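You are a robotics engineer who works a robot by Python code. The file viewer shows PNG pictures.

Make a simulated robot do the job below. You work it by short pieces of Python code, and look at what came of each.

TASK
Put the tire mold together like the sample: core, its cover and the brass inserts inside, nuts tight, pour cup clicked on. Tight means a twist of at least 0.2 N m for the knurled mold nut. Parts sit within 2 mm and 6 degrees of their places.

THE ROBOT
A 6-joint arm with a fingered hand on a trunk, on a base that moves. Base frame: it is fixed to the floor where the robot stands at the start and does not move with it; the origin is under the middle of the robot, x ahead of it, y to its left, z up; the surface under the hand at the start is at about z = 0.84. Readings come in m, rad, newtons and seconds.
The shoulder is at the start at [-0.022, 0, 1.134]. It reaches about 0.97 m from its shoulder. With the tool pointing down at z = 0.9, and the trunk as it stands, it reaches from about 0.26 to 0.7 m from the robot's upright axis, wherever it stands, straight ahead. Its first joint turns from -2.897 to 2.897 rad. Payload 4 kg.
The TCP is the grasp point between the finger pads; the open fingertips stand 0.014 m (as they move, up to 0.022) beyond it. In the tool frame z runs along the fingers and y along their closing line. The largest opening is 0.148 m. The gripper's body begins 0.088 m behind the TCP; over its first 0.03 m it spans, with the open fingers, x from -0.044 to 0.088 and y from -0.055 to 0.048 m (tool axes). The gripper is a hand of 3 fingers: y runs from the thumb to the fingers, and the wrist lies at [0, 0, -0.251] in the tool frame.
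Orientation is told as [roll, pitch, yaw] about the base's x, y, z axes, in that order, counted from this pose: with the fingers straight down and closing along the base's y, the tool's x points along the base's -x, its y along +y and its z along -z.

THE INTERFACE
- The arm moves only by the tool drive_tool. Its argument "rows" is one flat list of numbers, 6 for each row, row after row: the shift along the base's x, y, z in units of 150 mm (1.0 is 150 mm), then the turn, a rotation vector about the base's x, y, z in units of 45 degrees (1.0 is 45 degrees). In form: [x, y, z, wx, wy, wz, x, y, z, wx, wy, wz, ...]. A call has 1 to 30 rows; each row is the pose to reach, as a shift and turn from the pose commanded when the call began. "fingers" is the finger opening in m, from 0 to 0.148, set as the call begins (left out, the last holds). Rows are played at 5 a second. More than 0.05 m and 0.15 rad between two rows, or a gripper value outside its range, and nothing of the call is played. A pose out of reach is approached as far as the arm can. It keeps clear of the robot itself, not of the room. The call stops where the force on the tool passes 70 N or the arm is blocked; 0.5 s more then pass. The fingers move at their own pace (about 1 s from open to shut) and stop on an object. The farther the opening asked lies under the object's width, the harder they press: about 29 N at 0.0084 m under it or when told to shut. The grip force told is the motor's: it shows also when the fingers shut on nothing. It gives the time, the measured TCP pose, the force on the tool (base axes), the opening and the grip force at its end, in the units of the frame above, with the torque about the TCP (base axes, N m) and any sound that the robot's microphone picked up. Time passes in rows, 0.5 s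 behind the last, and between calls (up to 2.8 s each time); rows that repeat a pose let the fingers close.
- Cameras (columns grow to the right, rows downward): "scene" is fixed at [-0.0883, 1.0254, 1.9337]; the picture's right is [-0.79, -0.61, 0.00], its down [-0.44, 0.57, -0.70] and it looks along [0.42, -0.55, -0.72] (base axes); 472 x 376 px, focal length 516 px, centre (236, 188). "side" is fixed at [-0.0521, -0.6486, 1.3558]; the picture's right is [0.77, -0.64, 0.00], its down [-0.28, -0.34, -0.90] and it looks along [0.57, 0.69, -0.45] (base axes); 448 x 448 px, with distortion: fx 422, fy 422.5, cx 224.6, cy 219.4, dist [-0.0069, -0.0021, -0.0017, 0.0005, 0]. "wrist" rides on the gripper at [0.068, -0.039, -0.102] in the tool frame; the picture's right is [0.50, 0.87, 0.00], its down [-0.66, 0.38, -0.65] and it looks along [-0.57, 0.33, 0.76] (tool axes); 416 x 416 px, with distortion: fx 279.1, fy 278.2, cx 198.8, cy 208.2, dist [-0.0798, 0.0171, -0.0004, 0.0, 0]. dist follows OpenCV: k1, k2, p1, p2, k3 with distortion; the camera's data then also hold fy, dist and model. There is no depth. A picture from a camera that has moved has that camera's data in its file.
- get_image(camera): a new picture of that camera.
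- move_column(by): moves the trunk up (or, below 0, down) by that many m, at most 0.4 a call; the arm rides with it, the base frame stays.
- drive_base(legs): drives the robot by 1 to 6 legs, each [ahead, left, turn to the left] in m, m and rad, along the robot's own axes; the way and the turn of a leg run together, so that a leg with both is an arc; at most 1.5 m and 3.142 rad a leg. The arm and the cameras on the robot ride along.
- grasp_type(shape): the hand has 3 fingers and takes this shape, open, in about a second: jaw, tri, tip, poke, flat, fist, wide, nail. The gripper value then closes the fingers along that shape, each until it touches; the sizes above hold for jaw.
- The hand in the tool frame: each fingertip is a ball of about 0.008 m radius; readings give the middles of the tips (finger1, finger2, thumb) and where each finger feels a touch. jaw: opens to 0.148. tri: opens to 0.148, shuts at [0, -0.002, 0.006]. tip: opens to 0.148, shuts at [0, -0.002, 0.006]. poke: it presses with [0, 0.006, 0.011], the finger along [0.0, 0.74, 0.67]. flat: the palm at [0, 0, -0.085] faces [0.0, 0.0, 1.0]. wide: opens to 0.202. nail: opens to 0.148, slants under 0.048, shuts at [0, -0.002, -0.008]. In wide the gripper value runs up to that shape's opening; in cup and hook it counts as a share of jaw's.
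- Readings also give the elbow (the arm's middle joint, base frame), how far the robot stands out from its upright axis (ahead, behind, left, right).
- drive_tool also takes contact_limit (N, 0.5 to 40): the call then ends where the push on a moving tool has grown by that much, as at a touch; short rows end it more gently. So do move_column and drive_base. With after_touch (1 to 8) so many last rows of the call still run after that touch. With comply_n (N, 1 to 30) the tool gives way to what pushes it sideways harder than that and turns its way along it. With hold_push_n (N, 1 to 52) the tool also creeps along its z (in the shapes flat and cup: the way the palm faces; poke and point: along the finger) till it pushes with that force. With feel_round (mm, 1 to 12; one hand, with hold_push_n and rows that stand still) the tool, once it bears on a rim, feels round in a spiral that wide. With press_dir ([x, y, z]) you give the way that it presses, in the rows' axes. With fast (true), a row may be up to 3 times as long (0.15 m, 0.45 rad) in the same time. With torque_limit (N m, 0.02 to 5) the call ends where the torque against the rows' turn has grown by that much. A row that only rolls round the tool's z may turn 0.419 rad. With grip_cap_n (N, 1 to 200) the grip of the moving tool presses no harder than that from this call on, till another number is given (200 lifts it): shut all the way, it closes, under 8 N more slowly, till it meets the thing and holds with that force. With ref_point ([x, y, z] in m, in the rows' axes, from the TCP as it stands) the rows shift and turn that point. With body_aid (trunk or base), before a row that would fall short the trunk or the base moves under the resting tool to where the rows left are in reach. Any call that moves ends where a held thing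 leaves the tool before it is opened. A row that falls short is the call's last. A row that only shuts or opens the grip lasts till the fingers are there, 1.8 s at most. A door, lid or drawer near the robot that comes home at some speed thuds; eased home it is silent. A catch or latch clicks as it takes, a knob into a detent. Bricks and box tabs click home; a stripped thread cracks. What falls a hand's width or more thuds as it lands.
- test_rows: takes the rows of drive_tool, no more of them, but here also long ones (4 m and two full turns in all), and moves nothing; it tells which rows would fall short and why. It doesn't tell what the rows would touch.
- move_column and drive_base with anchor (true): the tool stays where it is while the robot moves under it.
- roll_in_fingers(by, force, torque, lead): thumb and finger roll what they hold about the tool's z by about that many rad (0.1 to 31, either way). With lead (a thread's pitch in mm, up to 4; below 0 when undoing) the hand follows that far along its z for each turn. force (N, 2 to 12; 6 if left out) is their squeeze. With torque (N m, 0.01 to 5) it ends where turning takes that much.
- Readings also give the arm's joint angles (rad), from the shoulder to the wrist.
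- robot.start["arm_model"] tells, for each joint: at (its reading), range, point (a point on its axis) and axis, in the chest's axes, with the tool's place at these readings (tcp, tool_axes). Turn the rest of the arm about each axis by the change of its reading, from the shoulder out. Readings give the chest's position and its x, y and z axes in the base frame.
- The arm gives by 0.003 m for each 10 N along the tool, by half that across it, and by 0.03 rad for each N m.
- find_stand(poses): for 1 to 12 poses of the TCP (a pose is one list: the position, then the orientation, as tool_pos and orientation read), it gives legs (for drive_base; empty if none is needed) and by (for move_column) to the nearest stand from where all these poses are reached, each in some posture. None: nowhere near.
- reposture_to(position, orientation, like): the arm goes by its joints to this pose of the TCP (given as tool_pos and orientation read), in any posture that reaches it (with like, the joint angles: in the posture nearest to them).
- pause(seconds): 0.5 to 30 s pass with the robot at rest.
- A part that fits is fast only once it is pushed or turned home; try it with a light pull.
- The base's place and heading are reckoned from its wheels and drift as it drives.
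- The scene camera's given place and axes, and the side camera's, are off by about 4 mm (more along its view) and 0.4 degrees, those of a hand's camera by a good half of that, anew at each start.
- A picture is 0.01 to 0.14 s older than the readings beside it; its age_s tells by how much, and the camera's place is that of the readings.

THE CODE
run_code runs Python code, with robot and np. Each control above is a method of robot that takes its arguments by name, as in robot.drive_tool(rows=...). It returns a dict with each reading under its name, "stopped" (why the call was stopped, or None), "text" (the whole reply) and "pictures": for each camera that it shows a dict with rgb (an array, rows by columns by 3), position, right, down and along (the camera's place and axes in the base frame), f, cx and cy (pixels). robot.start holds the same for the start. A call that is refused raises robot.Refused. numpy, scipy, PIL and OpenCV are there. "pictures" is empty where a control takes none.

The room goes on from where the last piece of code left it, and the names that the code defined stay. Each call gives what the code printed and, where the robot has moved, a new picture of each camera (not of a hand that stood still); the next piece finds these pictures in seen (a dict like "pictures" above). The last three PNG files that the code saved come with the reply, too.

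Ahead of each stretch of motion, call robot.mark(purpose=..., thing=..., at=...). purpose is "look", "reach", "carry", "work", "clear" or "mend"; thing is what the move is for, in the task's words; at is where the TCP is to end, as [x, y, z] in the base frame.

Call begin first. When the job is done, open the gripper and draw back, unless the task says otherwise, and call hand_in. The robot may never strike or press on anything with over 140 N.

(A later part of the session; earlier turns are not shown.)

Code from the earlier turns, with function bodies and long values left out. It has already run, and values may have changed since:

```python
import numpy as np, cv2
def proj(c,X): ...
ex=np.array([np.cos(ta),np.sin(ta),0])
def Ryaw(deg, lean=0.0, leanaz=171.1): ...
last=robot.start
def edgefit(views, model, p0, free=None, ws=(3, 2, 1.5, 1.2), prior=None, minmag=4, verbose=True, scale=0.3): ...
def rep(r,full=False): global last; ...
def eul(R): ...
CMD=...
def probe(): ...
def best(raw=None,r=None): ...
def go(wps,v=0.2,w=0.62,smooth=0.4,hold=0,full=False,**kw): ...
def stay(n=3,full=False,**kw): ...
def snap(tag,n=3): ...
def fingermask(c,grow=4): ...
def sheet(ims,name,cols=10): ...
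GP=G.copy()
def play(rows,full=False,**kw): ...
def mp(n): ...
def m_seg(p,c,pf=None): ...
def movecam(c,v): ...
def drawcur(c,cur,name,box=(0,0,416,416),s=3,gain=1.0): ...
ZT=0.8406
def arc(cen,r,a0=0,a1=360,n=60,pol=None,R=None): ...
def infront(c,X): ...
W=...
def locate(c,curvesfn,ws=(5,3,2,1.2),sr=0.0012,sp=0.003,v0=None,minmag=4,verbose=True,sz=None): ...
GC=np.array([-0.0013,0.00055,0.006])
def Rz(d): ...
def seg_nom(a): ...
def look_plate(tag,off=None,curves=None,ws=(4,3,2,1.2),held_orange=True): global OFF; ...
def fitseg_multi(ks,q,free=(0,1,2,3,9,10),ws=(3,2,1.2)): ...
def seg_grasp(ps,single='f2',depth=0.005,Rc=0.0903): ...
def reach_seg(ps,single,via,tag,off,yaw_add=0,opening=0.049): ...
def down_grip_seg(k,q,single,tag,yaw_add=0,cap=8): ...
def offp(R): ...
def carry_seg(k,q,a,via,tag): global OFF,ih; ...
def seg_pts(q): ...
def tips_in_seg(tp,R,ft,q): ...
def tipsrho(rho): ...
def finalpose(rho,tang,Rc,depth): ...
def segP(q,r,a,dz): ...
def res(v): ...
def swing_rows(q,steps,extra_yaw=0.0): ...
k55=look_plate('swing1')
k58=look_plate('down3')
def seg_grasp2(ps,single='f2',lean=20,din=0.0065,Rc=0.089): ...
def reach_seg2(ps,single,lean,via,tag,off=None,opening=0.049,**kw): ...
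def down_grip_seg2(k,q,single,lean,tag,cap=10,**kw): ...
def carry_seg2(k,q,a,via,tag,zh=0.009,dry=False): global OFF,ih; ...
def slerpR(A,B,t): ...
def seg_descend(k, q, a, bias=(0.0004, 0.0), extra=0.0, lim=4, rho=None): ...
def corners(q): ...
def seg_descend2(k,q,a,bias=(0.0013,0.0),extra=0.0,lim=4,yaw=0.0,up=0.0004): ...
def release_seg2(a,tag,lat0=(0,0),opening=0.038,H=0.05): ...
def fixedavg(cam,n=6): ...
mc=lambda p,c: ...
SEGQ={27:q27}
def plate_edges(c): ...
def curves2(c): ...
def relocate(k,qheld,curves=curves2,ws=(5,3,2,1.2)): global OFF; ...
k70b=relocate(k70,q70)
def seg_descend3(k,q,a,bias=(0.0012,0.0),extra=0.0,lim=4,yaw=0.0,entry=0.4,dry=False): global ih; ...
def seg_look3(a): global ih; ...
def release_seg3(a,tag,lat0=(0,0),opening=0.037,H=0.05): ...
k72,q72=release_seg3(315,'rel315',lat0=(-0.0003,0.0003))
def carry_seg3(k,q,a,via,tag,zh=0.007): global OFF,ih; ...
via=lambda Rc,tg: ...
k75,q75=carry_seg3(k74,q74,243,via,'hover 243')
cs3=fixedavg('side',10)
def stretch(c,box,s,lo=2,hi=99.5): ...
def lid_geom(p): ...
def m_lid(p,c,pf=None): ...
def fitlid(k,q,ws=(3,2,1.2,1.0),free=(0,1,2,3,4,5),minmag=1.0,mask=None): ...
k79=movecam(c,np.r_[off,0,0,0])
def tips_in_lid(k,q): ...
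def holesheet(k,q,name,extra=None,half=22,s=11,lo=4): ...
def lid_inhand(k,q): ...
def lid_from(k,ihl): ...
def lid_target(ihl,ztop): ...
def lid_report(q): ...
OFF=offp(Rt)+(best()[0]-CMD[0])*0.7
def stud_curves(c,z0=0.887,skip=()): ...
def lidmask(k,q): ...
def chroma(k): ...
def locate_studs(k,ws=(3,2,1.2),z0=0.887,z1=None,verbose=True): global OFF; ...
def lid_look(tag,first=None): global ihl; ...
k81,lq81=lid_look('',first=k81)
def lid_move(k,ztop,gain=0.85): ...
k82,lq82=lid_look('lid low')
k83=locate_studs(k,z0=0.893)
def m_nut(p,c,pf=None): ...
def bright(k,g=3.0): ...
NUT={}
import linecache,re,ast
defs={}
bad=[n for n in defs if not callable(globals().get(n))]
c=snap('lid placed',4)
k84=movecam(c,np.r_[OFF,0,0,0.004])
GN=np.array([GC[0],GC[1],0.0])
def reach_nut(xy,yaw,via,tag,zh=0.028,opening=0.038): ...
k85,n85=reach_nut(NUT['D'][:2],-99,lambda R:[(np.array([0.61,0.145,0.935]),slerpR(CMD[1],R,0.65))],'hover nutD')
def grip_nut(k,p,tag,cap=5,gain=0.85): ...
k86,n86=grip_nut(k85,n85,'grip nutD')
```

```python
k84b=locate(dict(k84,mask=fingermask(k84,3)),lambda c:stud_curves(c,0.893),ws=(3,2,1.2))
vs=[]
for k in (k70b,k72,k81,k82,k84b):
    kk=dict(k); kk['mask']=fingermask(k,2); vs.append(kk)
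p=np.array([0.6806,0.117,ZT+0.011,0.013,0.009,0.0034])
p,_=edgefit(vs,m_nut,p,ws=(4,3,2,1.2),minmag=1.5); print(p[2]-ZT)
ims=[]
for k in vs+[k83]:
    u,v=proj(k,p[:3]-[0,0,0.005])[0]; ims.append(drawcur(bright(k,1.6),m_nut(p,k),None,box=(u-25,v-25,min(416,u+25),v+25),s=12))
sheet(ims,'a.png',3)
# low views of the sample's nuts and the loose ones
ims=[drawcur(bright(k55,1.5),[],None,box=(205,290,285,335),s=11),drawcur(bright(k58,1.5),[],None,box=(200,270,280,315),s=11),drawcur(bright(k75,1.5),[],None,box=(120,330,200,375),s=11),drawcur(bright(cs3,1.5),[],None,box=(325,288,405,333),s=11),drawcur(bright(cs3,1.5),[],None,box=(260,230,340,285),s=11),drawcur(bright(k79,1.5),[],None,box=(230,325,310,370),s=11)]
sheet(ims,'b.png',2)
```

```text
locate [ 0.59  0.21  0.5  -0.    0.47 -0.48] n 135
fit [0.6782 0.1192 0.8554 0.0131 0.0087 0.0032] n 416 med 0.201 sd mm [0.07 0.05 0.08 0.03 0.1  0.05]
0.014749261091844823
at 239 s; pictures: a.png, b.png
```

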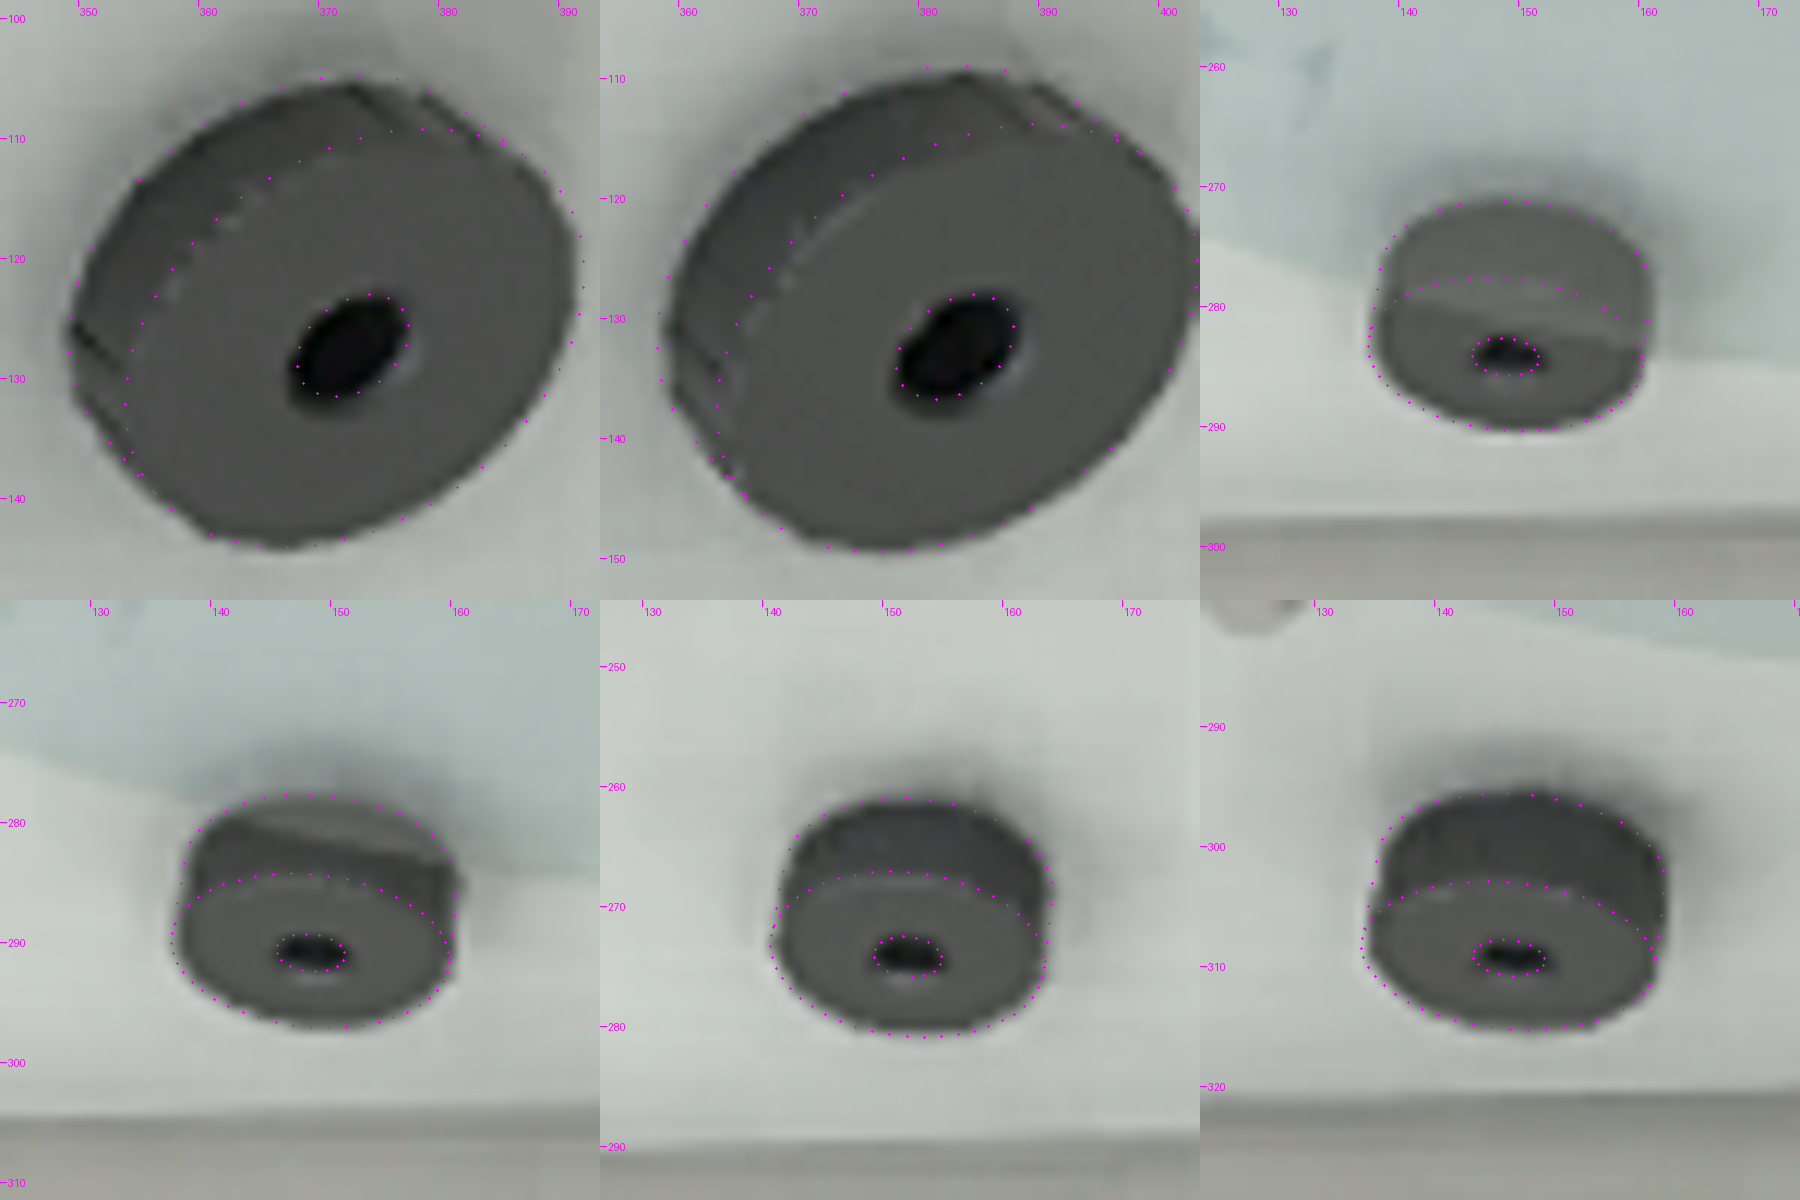

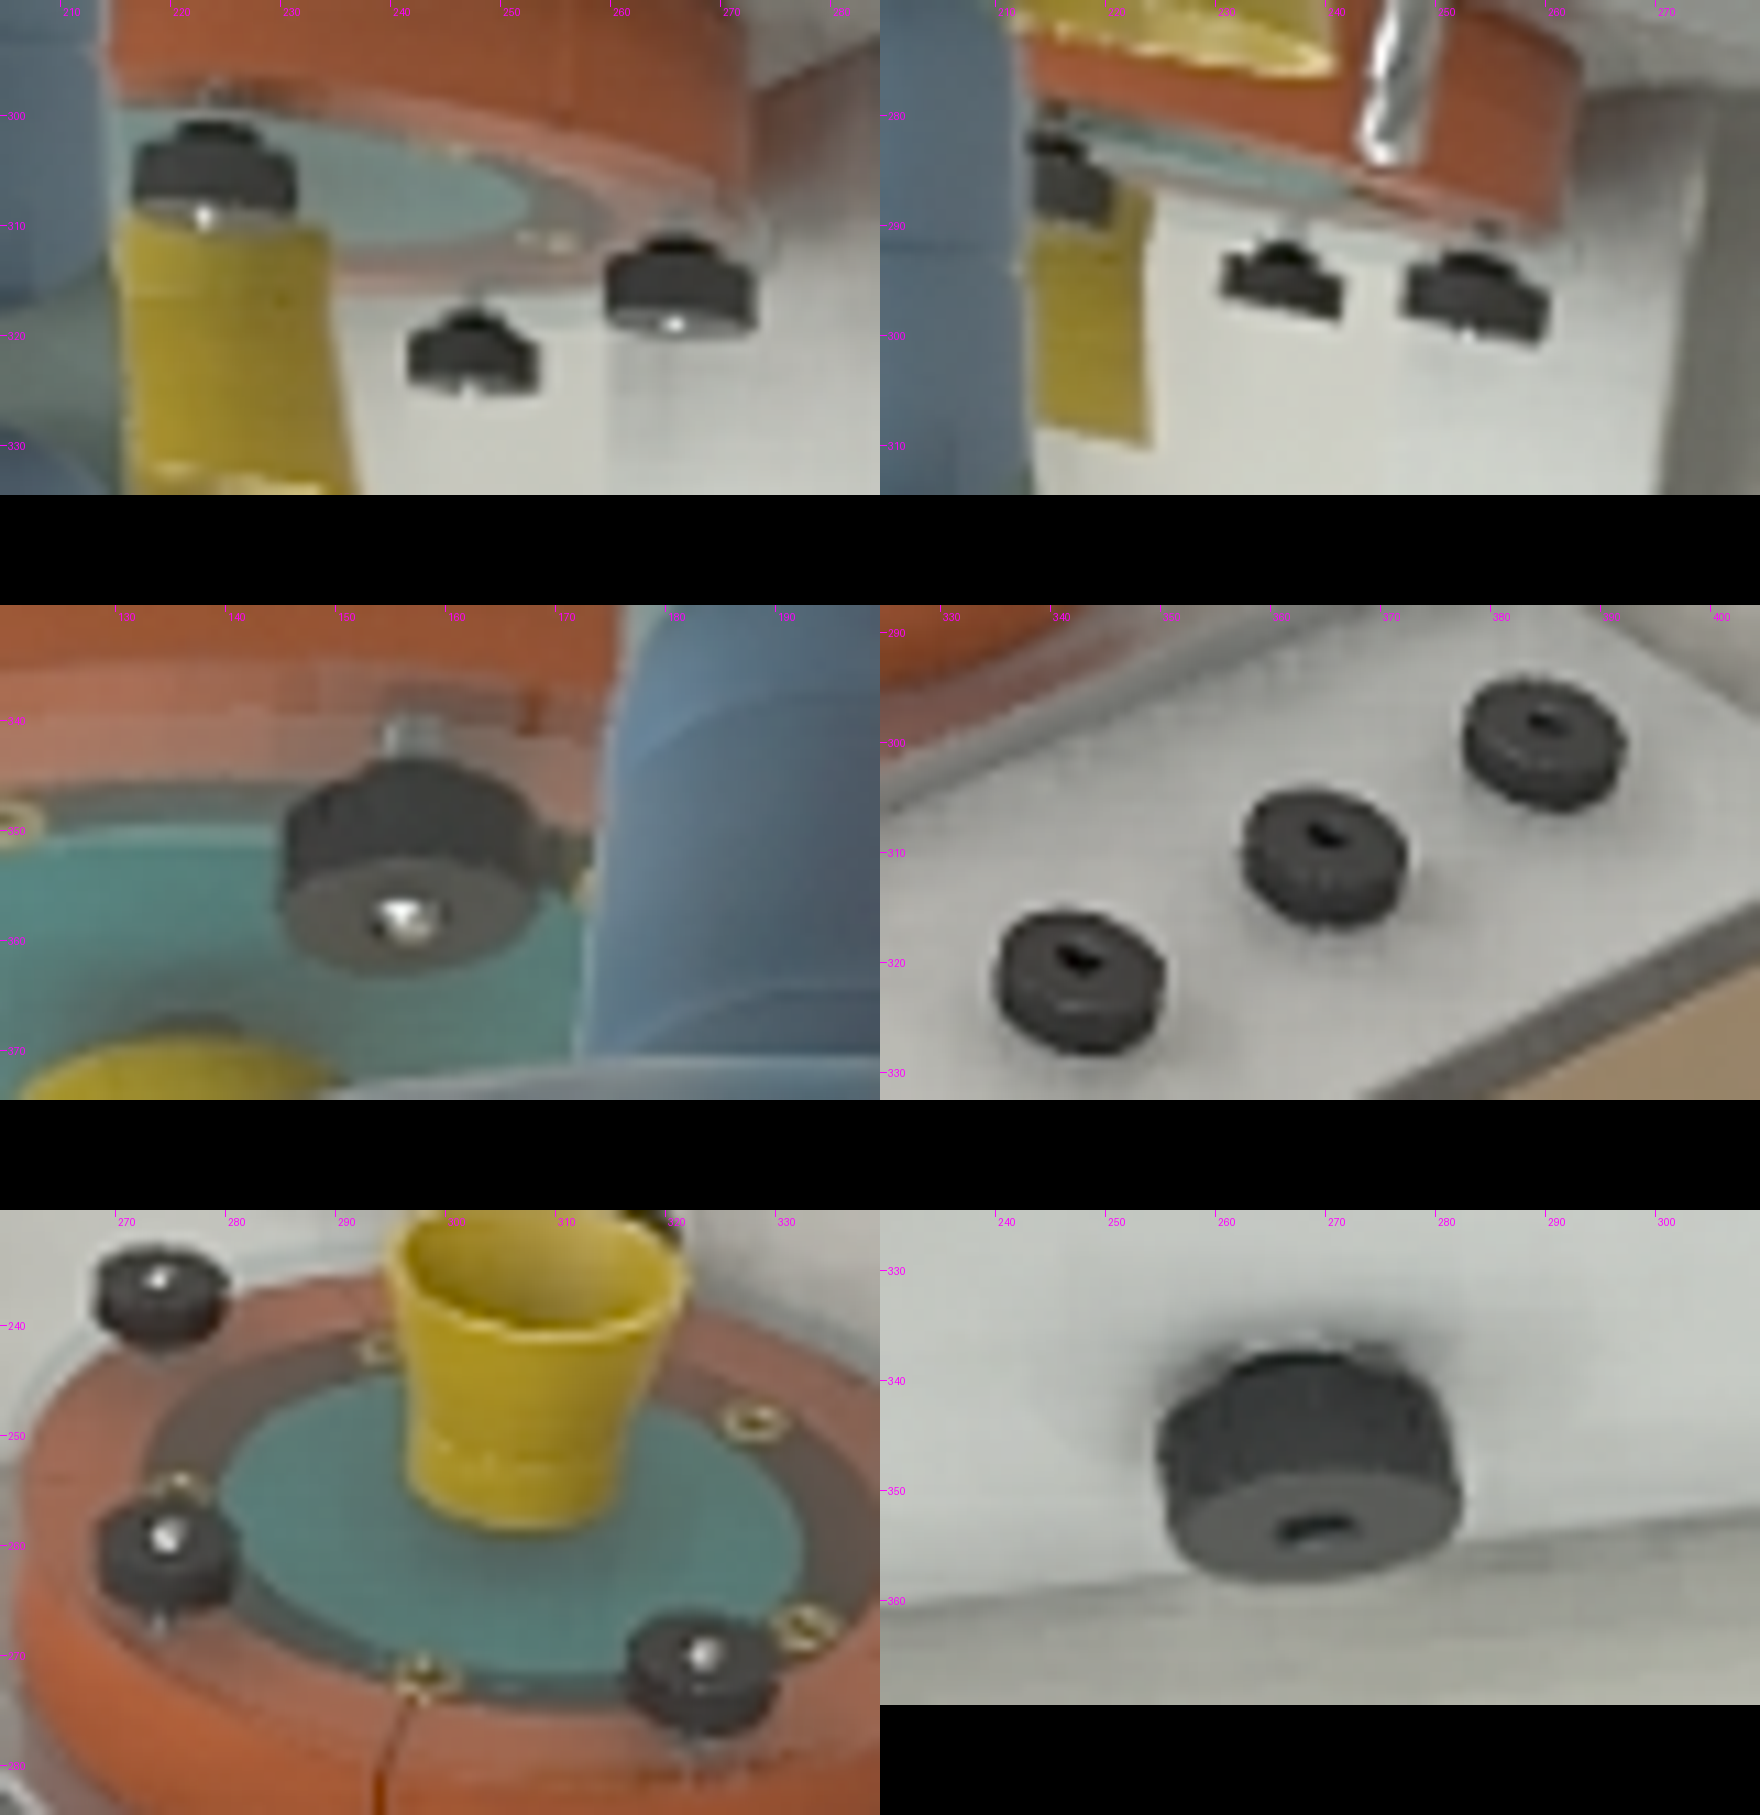

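```python
ND=[0.0130,0.0087,0.0032]; NH=0.014; ZS=0.9062
def fitnut(k,top,ws=(5,3,2,1.2),tilt=False):
    kk=dict(k); kk['mask']=fingermask(k,2)
    q,_=edgefit([kk],m_nut,np.r_[top,ND],free=[0,1,2],ws=ws,minmag=1.5,verbose=False)
    if tilt:
        q,_=edgefit([kk],m_nut,np.r_[q,0,0],free=[0,1,2,6,7],ws=(2,1.2),minmag=1.5,verbose=False); print('   tilt',np.round(np.rad2deg(q[6:8]),1))
    f=np.array(last['fingertips']); ihn=k['tR'].T@(q[:3]-k['tp'])
    print('   nut top',np.round(q[:3],4),'in tool',np.round(ihn*1000,2),'tips centre',np.round((2*f.mean(0)*[1,1,0.5]+GN)*1000,1)); return q,ihn
n86,ihn=fitnut(k86,n86[:3]+[0,0.002,0.003])
def carry_nut(ihn,a,via,tag,yaw=None,zh=0.005):
    global OFF
    R=CMD[1].copy() if yaw is None else Ryaw(yaw); s=mp('st%d'%a); tp=np.array([s[0],s[1],ZS+zh+NH])-R@ihn; tg=tp-offp(R)
    robot.mark(purpose='carry',thing='knurled mold nut',at=list(tg-[0,0,zh]))
    go([(CMD[0]+[0,0,0.016],None,0.04)]+via(R,tg)+[(tg+[0,0,0.012],R),(tg,None,0.03)],smooth=0.6,w=0.72); print(last['fingertips'])
    OFF=offp(R)+(best()[0]-CMD[0])*0.7
    return snap(tag,4)
c=carry_nut(ihn,315,lambda R,tg:[(CMD[0]+[-0.04,0.012,0.075],None,0.15)],'nutD over 315')
k87=movecam(c,np.r_[OFF,0,0,0.004]); n87,ihn=fitnut(k87,k87['tp']+k87['tR']@ihn,tilt=True)
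drawcur(bright(k87,1.3),m_nut(n87,k87)+stud_curves(k87,0.893),'a.png')
```

```text
nut top [0.6788 0.1181 0.8529] in tool [ -1.03  -0.8  -15.88] tips centre [-1.4 -1.2 -9.3]
t 241.7 stop: None | pos [0.5533, 0.1501, 0.9127] ori [  0.06   0.   -99.01] F [0.1, 0.8, -0.9] T [-0.02, -0.01, 0.01] gap 0.0233 grip 3.6
    touch : [[0.0095, 0.0059, -0.0075], [-0.0126, 0.0052, -0.0089], [0.001, -0.0142, -0.0081]]
    joints allow a turn about the tool's z of : [3.142, -2.793]
   cmd [0.5547 0.15   0.91  ] [  0.   0. -99.] best-cmd mm [-1.4  0.3  2.6]
[[0.0171, 0.008, -0.0078], [-0.0169, 0.0095, -0.0094], [0.0007, -0.0203, -0.0083]]
   tilt [ 1.  -1.1]
   nut top [0.5542 0.155  0.9259] in tool [ -0.88  -1.35 -14.79] tips centre [-0.7 -1.3 -8.5]
at 242 s; pictures: scene, wrist, side, a.png
```

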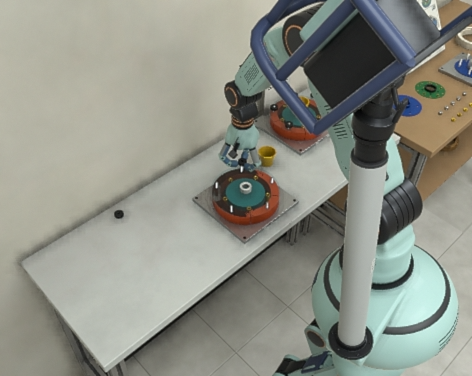

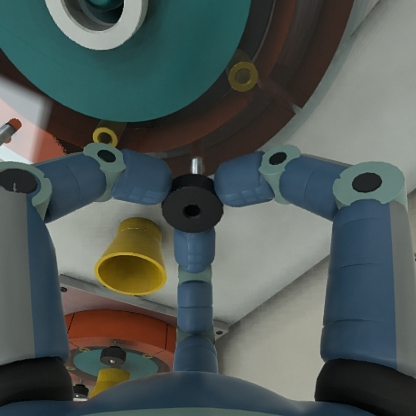

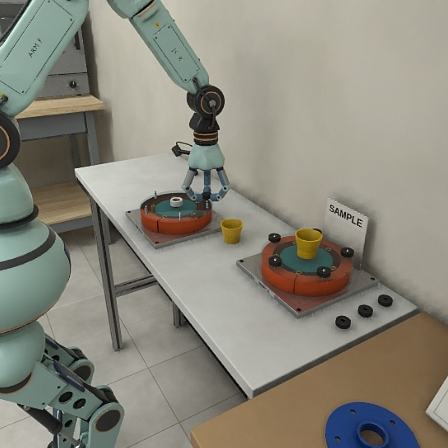

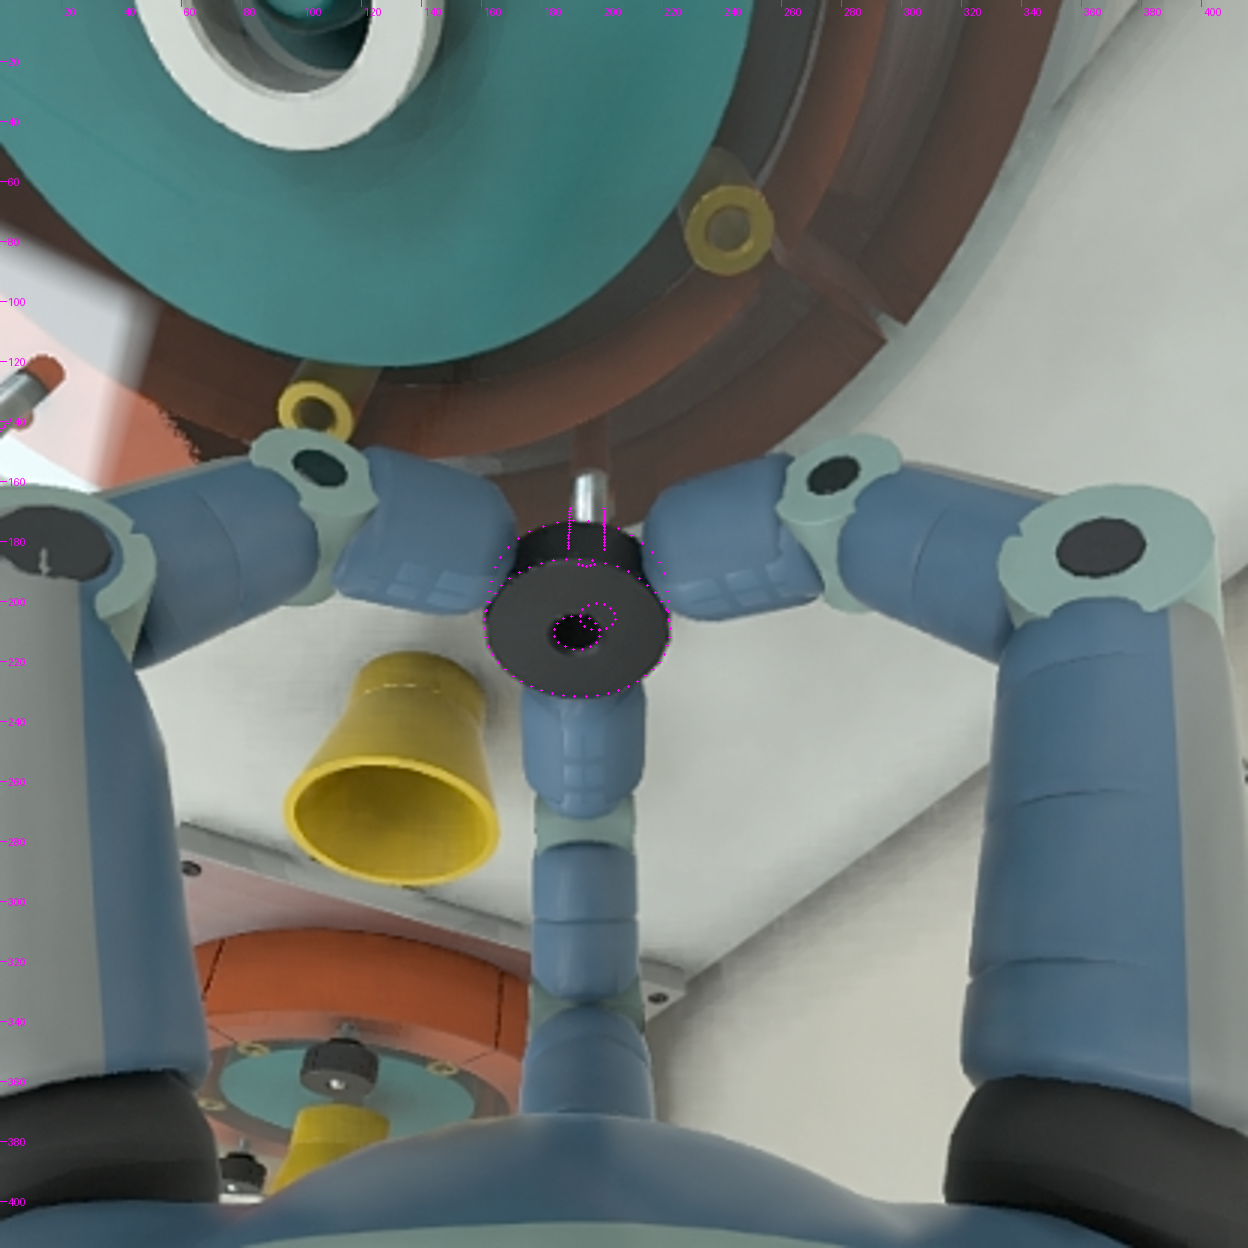

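```python
def msk(k): return dict(k,mask=fingermask(k,3))
def m_marks(p,c):
    out=[arc((p[0],p[1],p[2]),p[3],n=90),arc((p[4],p[5],p[6]),0.0160,n=40),arc((p[4],p[5],p[6]),0.0100,n=30),arc((p[4],p[5],p[6]-0.013),0.0969,n=100)]
    for i in range(5):
        out+= [arc((p[8+2*i],p[9+2*i],p[7]),0.0059,n=18),arc((p[8+2*i],p[9+2*i],p[7]),0.0033,n=12)]
    return out
MK=np.r_[0.4963,0.2143,0.8829,0.0549,0.497,0.2126,0.904,0.8842,np.concatenate([W['in%d'%a][1:3] for a in (63,135,207,279,351)])]; MK0=MK.copy()
MK,_=edgefit([msk(k84b)],m_marks,MK,ws=(3,2,1.2),prior=lambda p:(p-MK0)*np.r_[100,100,2000,2000,100,100,600,2000,np.full(10,100)])
def mold_curves(c,skip=()):
    cur=m_marks(MK,c)+stud_curves(c,0.8915,skip=skip)
    for a,q in SEGQ.items(): cur+=m_seg(q,c)[:1]
    for a,q in NUTON.items(): cur+=m_nut(q,c)[:2]
    return [(X[infront(c,X)] if len(X) else X,T[infront(c,X)] if len(X) else T,pl) for X,T,pl in cur]
NUTON={}
SEGQ[99]=seg_nom(99); SEGQ[99][:2]+=[-0.0008,0.0008]
for a in SEGQ: SEGQ[a][3]=0.8849
def locate_mold(k,nut=None,ws=(4,3,2,1.2),skip=()):
    global OFF
    m=fingermask(k,3).astype(np.uint8)
    if nut is not None:
        P=np.vstack([arc(nut[:3],0.0135,n=24)[0],arc(nut[:3]-[0,0,0.009],0.0135,n=24)[0]]); hull=cv2.convexHull(proj(k,P).round().astype(np.int32)); cv2.fillConvexPoly(m,hull,0); cv2.polylines(m,[hull],True,0,5)
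    k2=locate(dict(k,mask=m.astype(bool)),lambda c:mold_curves(c,skip),ws=ws); OFF=k2['tp']-CMD[0]; print('   tool in map',k2['tp'],np.round(eul(k2['tR']),2),'OFF',np.round(OFF*1000,1)); return k2
k87b=locate_mold(k87,n87); n87,ihn=fitnut(k87b,k87b['tp']+k87b['tR']@ihn); print('nut-stud',np.round((n87[:3]-[0,0,NH]-np.r_[mp('st315')[:2],ZS])*1000,2))
drawcur(bright(k87b,1.3),m_nut(n87,k87b)+mold_curves(k87b),'a.png'); drawcur(k84b,mold_curves(k84b),'b.png')
```

```text
fit [0.4969 0.2144 0.8829 0.0551 0.4978 0.2126 0.9048 0.8842 0.5256 0.2693 0.452  0.2575 0.441  0.1851 0.5069 0.151  0.5591 0.203 ] n 275 med 0.112 sd mm [0.06 0.03 0.13 0.05 0.04 0.03 0.05 0.14 2.5  2.5  0.08 0.07 0.08 0.07 2.5  2.5  0.15 0.1 ]
locate [-0.59  0.4   0.66 -0.19  0.38 -0.5 ] n 129
   tool in map [0.5551 0.1561 0.9118] [ -0.07   0.03 -98.8 ] OFF [0.3 6.1 1.8]
   nut top [0.5537 0.1553 0.9265] in tool [ -0.92  -1.22 -14.66] tips centre [-0.7 -1.3 -8.5]
nut-stud [-1.94  0.77  6.26]
at 242 s; pictures: a.png, b.png
```

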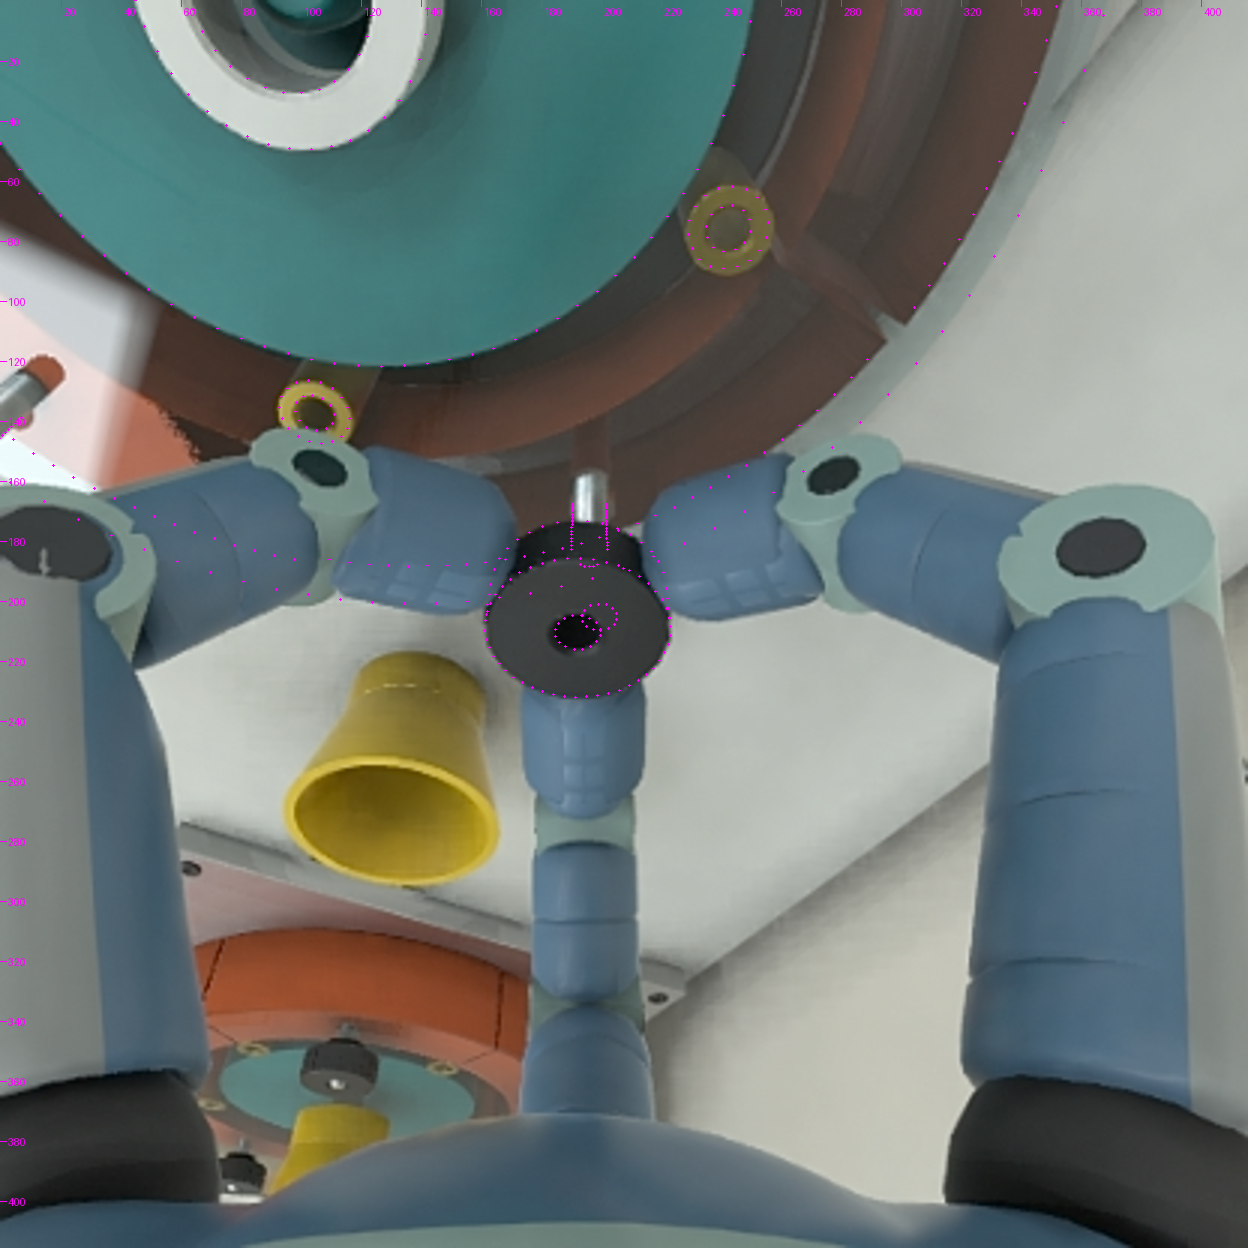

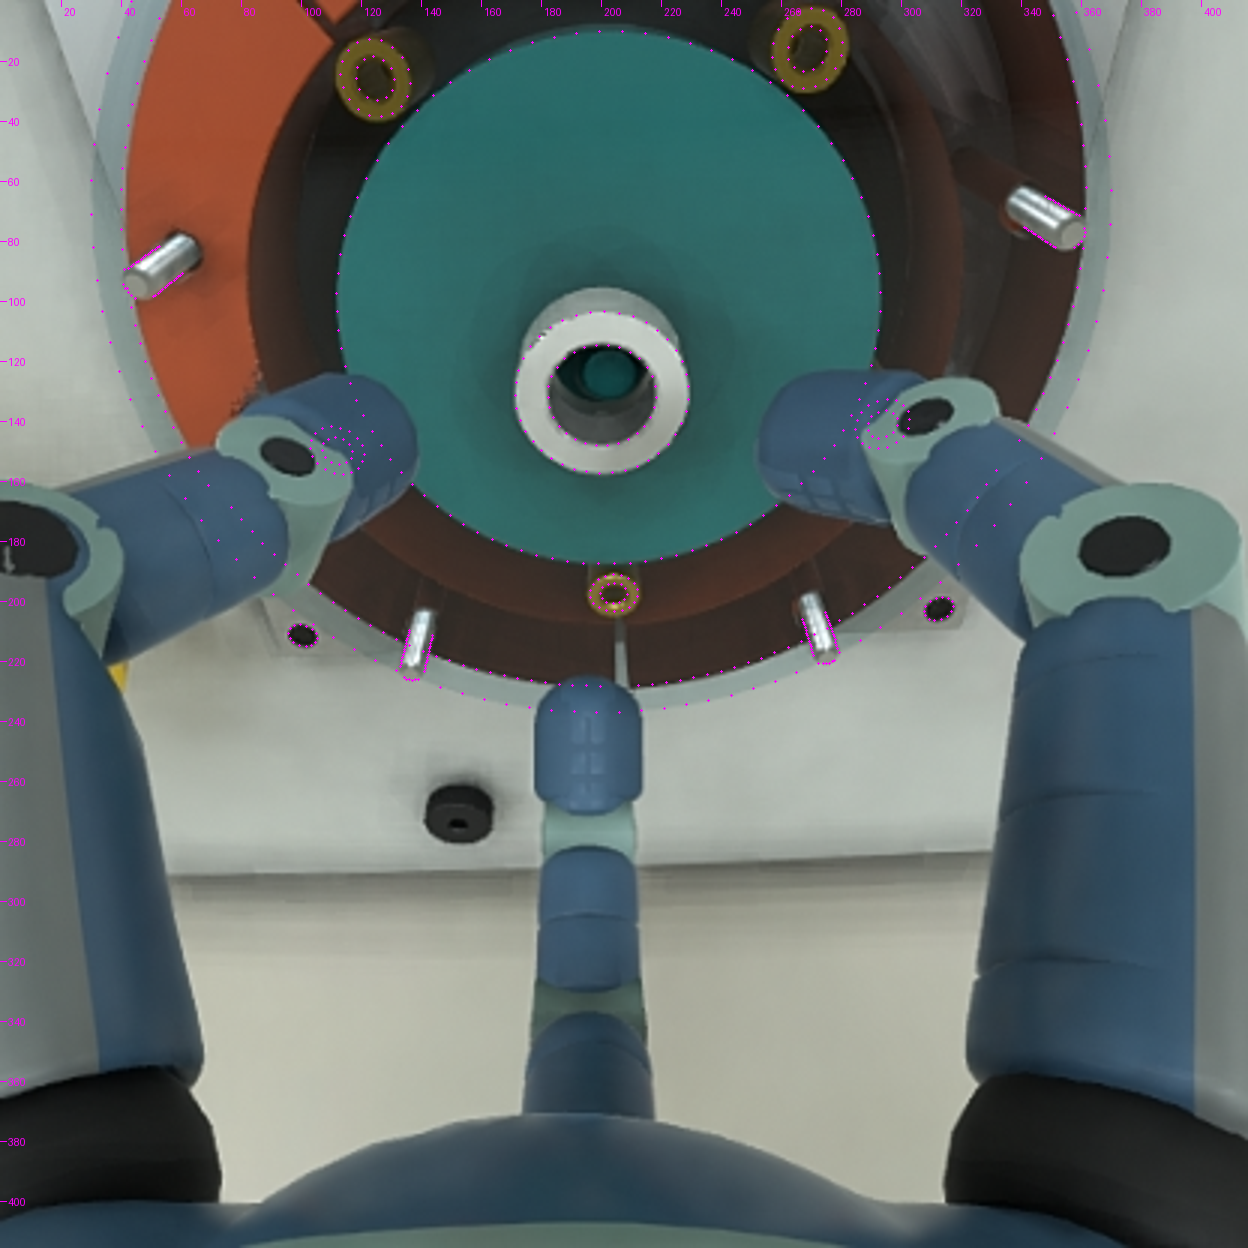

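```python
def nut_err(n,a): return n[:3]-[0,0,NH]-np.r_[mp('st%d'%a)[:2],ZS]
def nut_look(a,tag,tilt=False):
    global ihn
    c=snap(tag,4); k=movecam(c,np.r_[OFF,0,0,0.004]); k=locate_mold(k,k['tp']+k['tR']@ihn); n,ihn=fitnut(k,k['tp']+k['tR']@ihn,tilt=tilt); print('   nut-stud',np.round(nut_err(n,a)*1000,2))
    drawcur(bright(k,1.3),m_nut(n,k)+mold_curves(k),'a.png'); return k,n
def nut_align(n,a,z=0.0015,gain=0.75,**kw):
    e=nut_err(n,a); d=np.r_[-gain*e[:2],z-e[2]]
    go([(CMD[0]+d,None,0.015)],smooth=0.4,**kw)
nut_align(n87,315,grip_cap_n=7)
k88,n88=nut_look(315,'nutD low',tilt=True)
```

```text
t 242.7 stop: None | pos [0.555, 0.1507, 0.9057] ori [ -0.06   0.   -99.01] F [-0.3, 0.7, 0.2] T [0.01, -0.02, 0.01] gap 0.0235 grip 4.7
    touch : [[0.0102, 0.0062, -0.0096], [-0.0117, 0.0047, -0.0094], [0.0012, -0.0137, -0.0089]]
    joints allow a turn about the tool's z of : [3.142, -2.793]
   cmd [0.5562 0.1494 0.9053] [  0.   0. -99.] best-cmd mm [-0.8  0.7  1.1]
locate [ 0.93 -0.41 -1.31 -0.1   0.22 -0.82] n 114
   tool in map [0.5574 0.1551 0.9057] [ -0.05  -0.   -98.81] OFF [1.2 5.7 0.5]
   tilt [0.3 0.2]
   nut top [0.5562 0.1546 0.9211] in tool [ -0.69  -1.13 -15.37] tips centre [-2.1 -1.  -8.7]
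   nut-stud [0.57 0.01 0.9 ]
at 243 s; pictures: scene, wrist, side, a.png
```

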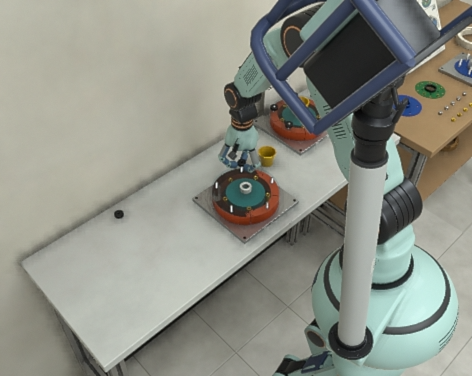

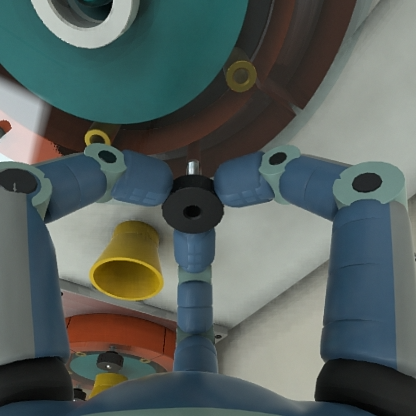

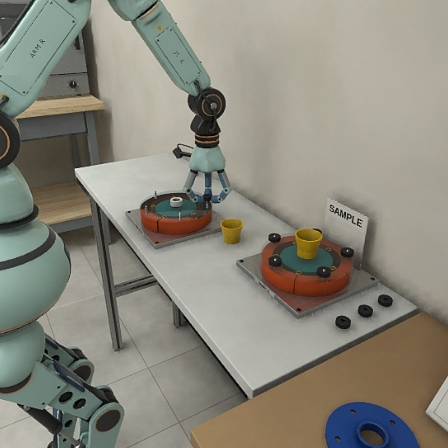

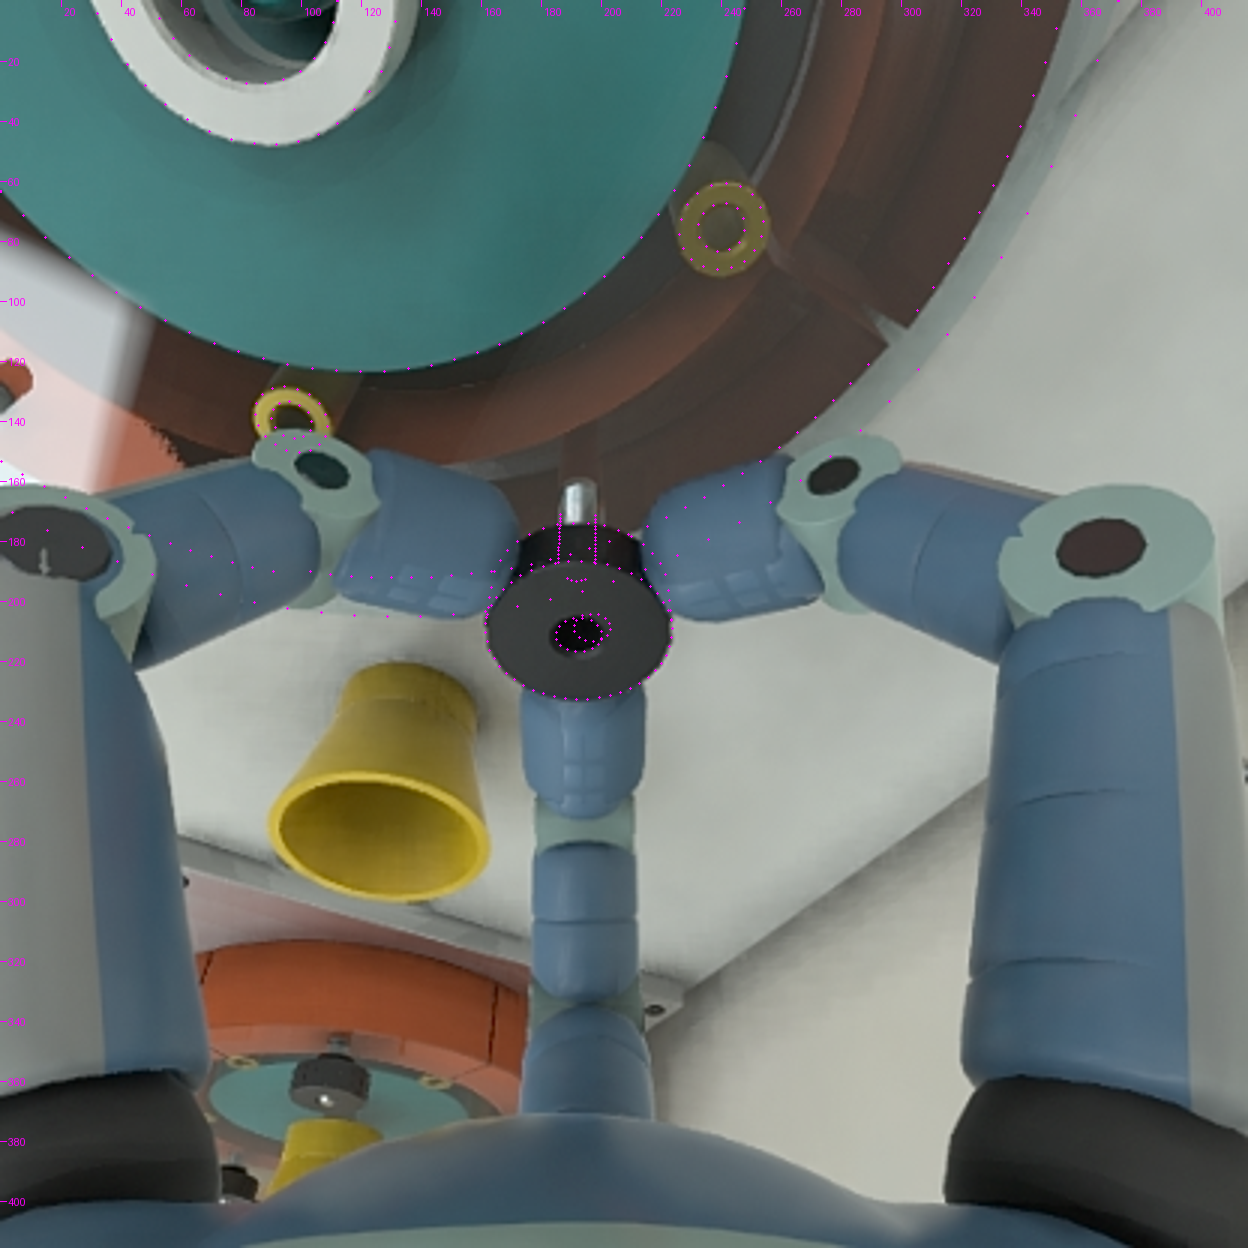

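```python
rows=np.array([np.r_[-0.0003,0,-z,0,0,0]/0.15 for z in np.arange(0.0012,0.0121,0.0012)])
play(rows,contact_limit=2.5); print(last['fingertips'])
k89,n89=nut_look(315,'nutD on stud',tilt=True)
```

```text
t 244.0 stop: stopped in row 4: the force on the tool changed by as much as was asked; the commanded pose now lies on the row's line, as far along as the tool got | pos [0.5549, 0.149, 0.9047] ori [ -0.06   0.   -99.01] F [-1.2, 0.0, 1.3] T [0.0, -0.01, -0.04] gap 0.024 grip 5.7
    touch : [[0.0102, 0.0064, -0.009], [-0.0114, 0.005, -0.0097], [0.0015, -0.013, -0.009]]
    joints allow a turn about the tool's z of : [3.142, -2.793]
    stopped in row 4 : the force on the tool changed by as much as was asked; the commanded pose now lies on the row's line, as far along as the tool got
   cmd [0.5559 0.1494 0.903 ] [  0.   0. -99.] best-cmd mm [-0.8 -0.   1.5]
[[0.015, 0.0079, -0.0085], [-0.0153, 0.0078, -0.0095], [0.0003, -0.0195, -0.0089]]
locate [ 0.28  0.16  0.04 -0.43  0.17 -0.69] n 115
   tool in map [0.5574 0.1552 0.9035] [ -0.12   0.   -98.83] OFF [1.5 5.8 0.5]
   tilt [2.5 0.8]
   nut top [0.556  0.1546 0.9197] in tool [ -0.83  -1.35 -16.16] tips centre [-1.3 -2.  -9. ]
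   nut-stud [ 0.34  0.06 -0.5 ]
at 244 s; pictures: scene, wrist, side, a.png
```

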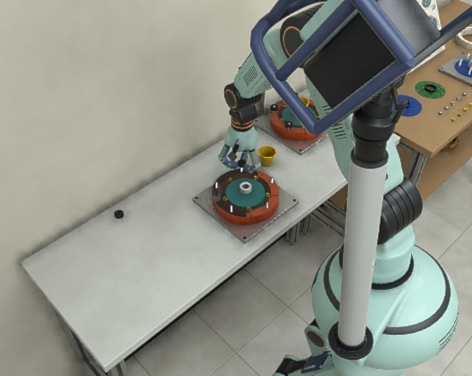

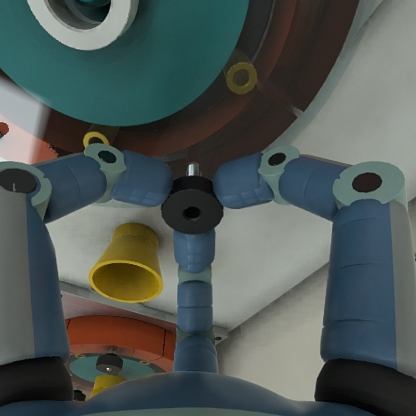

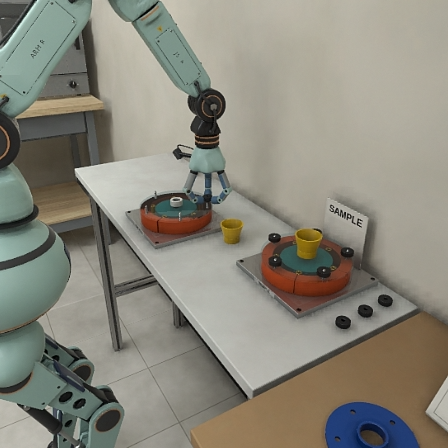

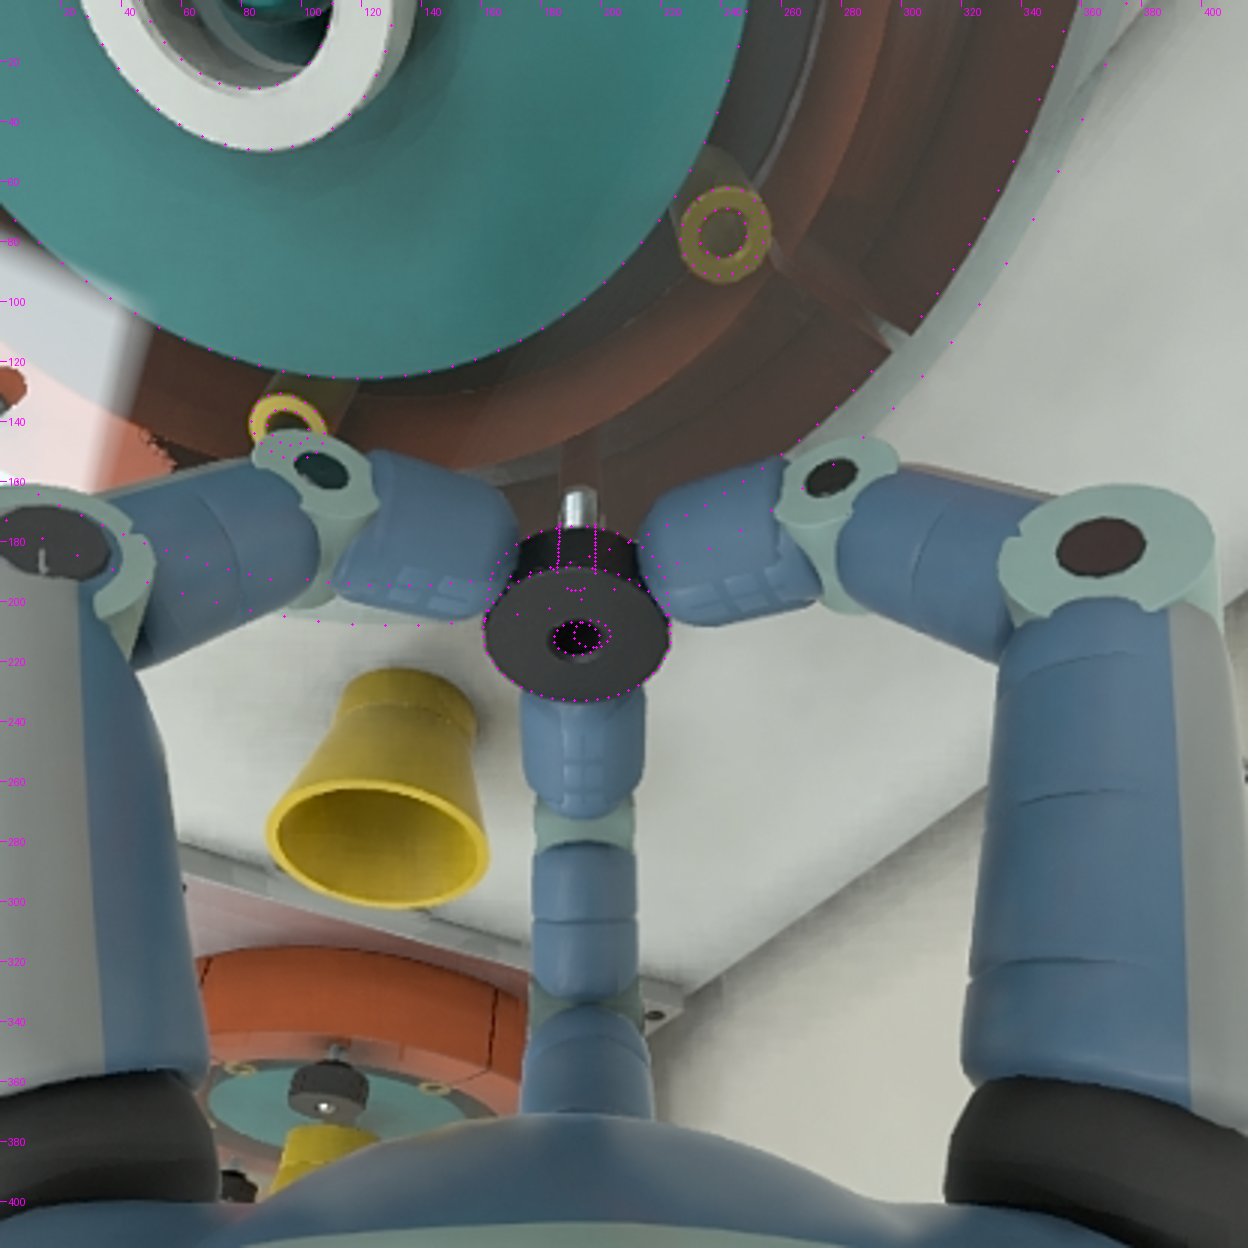

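```python
robot.mark(purpose='work',thing='knurled mold nut',at=list(CMD[0]-[0,0,0.014]))
def roll(by,force=5,torque=0.1,lead=1.0):
    r=robot.roll_in_fingers(by=by,force=force,torque=torque,lead=lead); rep(r); print('   text:',r['text'][:600].split('fingertips')[0][-420:]); print(r['fingertips'])
    d=probe()-CMD[0]; CMD[0]=CMD[0]+d; print('   cmd moved',np.round(d*1000,1),CMD[0],'best-cmd',np.round((best()[0]-CMD[0])*1000,1),np.round(eul(best()[1]),2)); return r
r=roll(6.3,force=5,torque=0.1); print(r['text'])
c=snap('nutD rolled',4); drawcur(bright(c,1.3),[],'a.png')
```

```text
t 271.1 stop: None | pos [0.5529, 0.1505, 0.9053] ori [   0.      0.06 -100.61] F [0.3, 0.2, 0.7] T [0.03, -0.02, 0.0] gap 0.0336 grip 0.1
    mean force : [0.18, -0.08, 0.71]
    fingers rolled : 6.301
    strokes : 4
   text: time: 271.1
tool_pos: [0.5529, 0.1505, 0.9053]
orientation: [0.0, 0.001, -1.756]
ft_force: [0.3, 0.2, 0.7]
mean force: [0.18, -0.08, 0.71]
wrist_torque: [0.03, -0.02, 0.0]
finger_gap: 0.0336
grip_force: 0.1
shape: nail

[[0.0216, 0.0119, -0.0086], [-0.022, 0.012, -0.0079], [0.0001, -0.0243, -0.0086]]
   cmd moved [-2.7  1.   1.9] [0.5531 0.1504 0.905 ] best-cmd [ 0.3 -0.2  0.4] [   0.02    0.02 -100.6 ]
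time: 271.1
tool_pos: [0.5529, 0.1505, 0.9053]
orientation: [0.0, 0.001, -1.756]
ft_force: [0.3, 0.2, 0.7]
mean force: [0.18, -0.08, 0.71]
wrist_torque: [0.03, -0.02, 0.0]
finger_gap: 0.0336
grip_force: 0.1
shape: nail
fingertips: [[0.0216, 0.0119, -0.0086], [-0.022, 0.012, -0.0079], [0.0001, -0.0243, -0.0086]]
joint angles: [0.255, 0.476, 0.0, 1.96, 0.056, 0.586, -0.115]
elbow: [0.3401, 0.2135, 1.4225]
trunk travel left (down, up): [-0.283, 0.034]
robot x, y, heading: [0.1225, 0.266, -0.001]
stands out: [0.484, 0.272, 0.342, 0.26]
chest position: [0.0744, 0.2657, 1.1383]
chest axes: [[0.9924, -0.0001, -0.1234], [0.0001, 1.0, 0.0], [0.1234, 0.0, 0.9924]]
fingers rolled: 6.301
strokes: 4
at 271 s; pictures: scene, wrist, side, a.png
```

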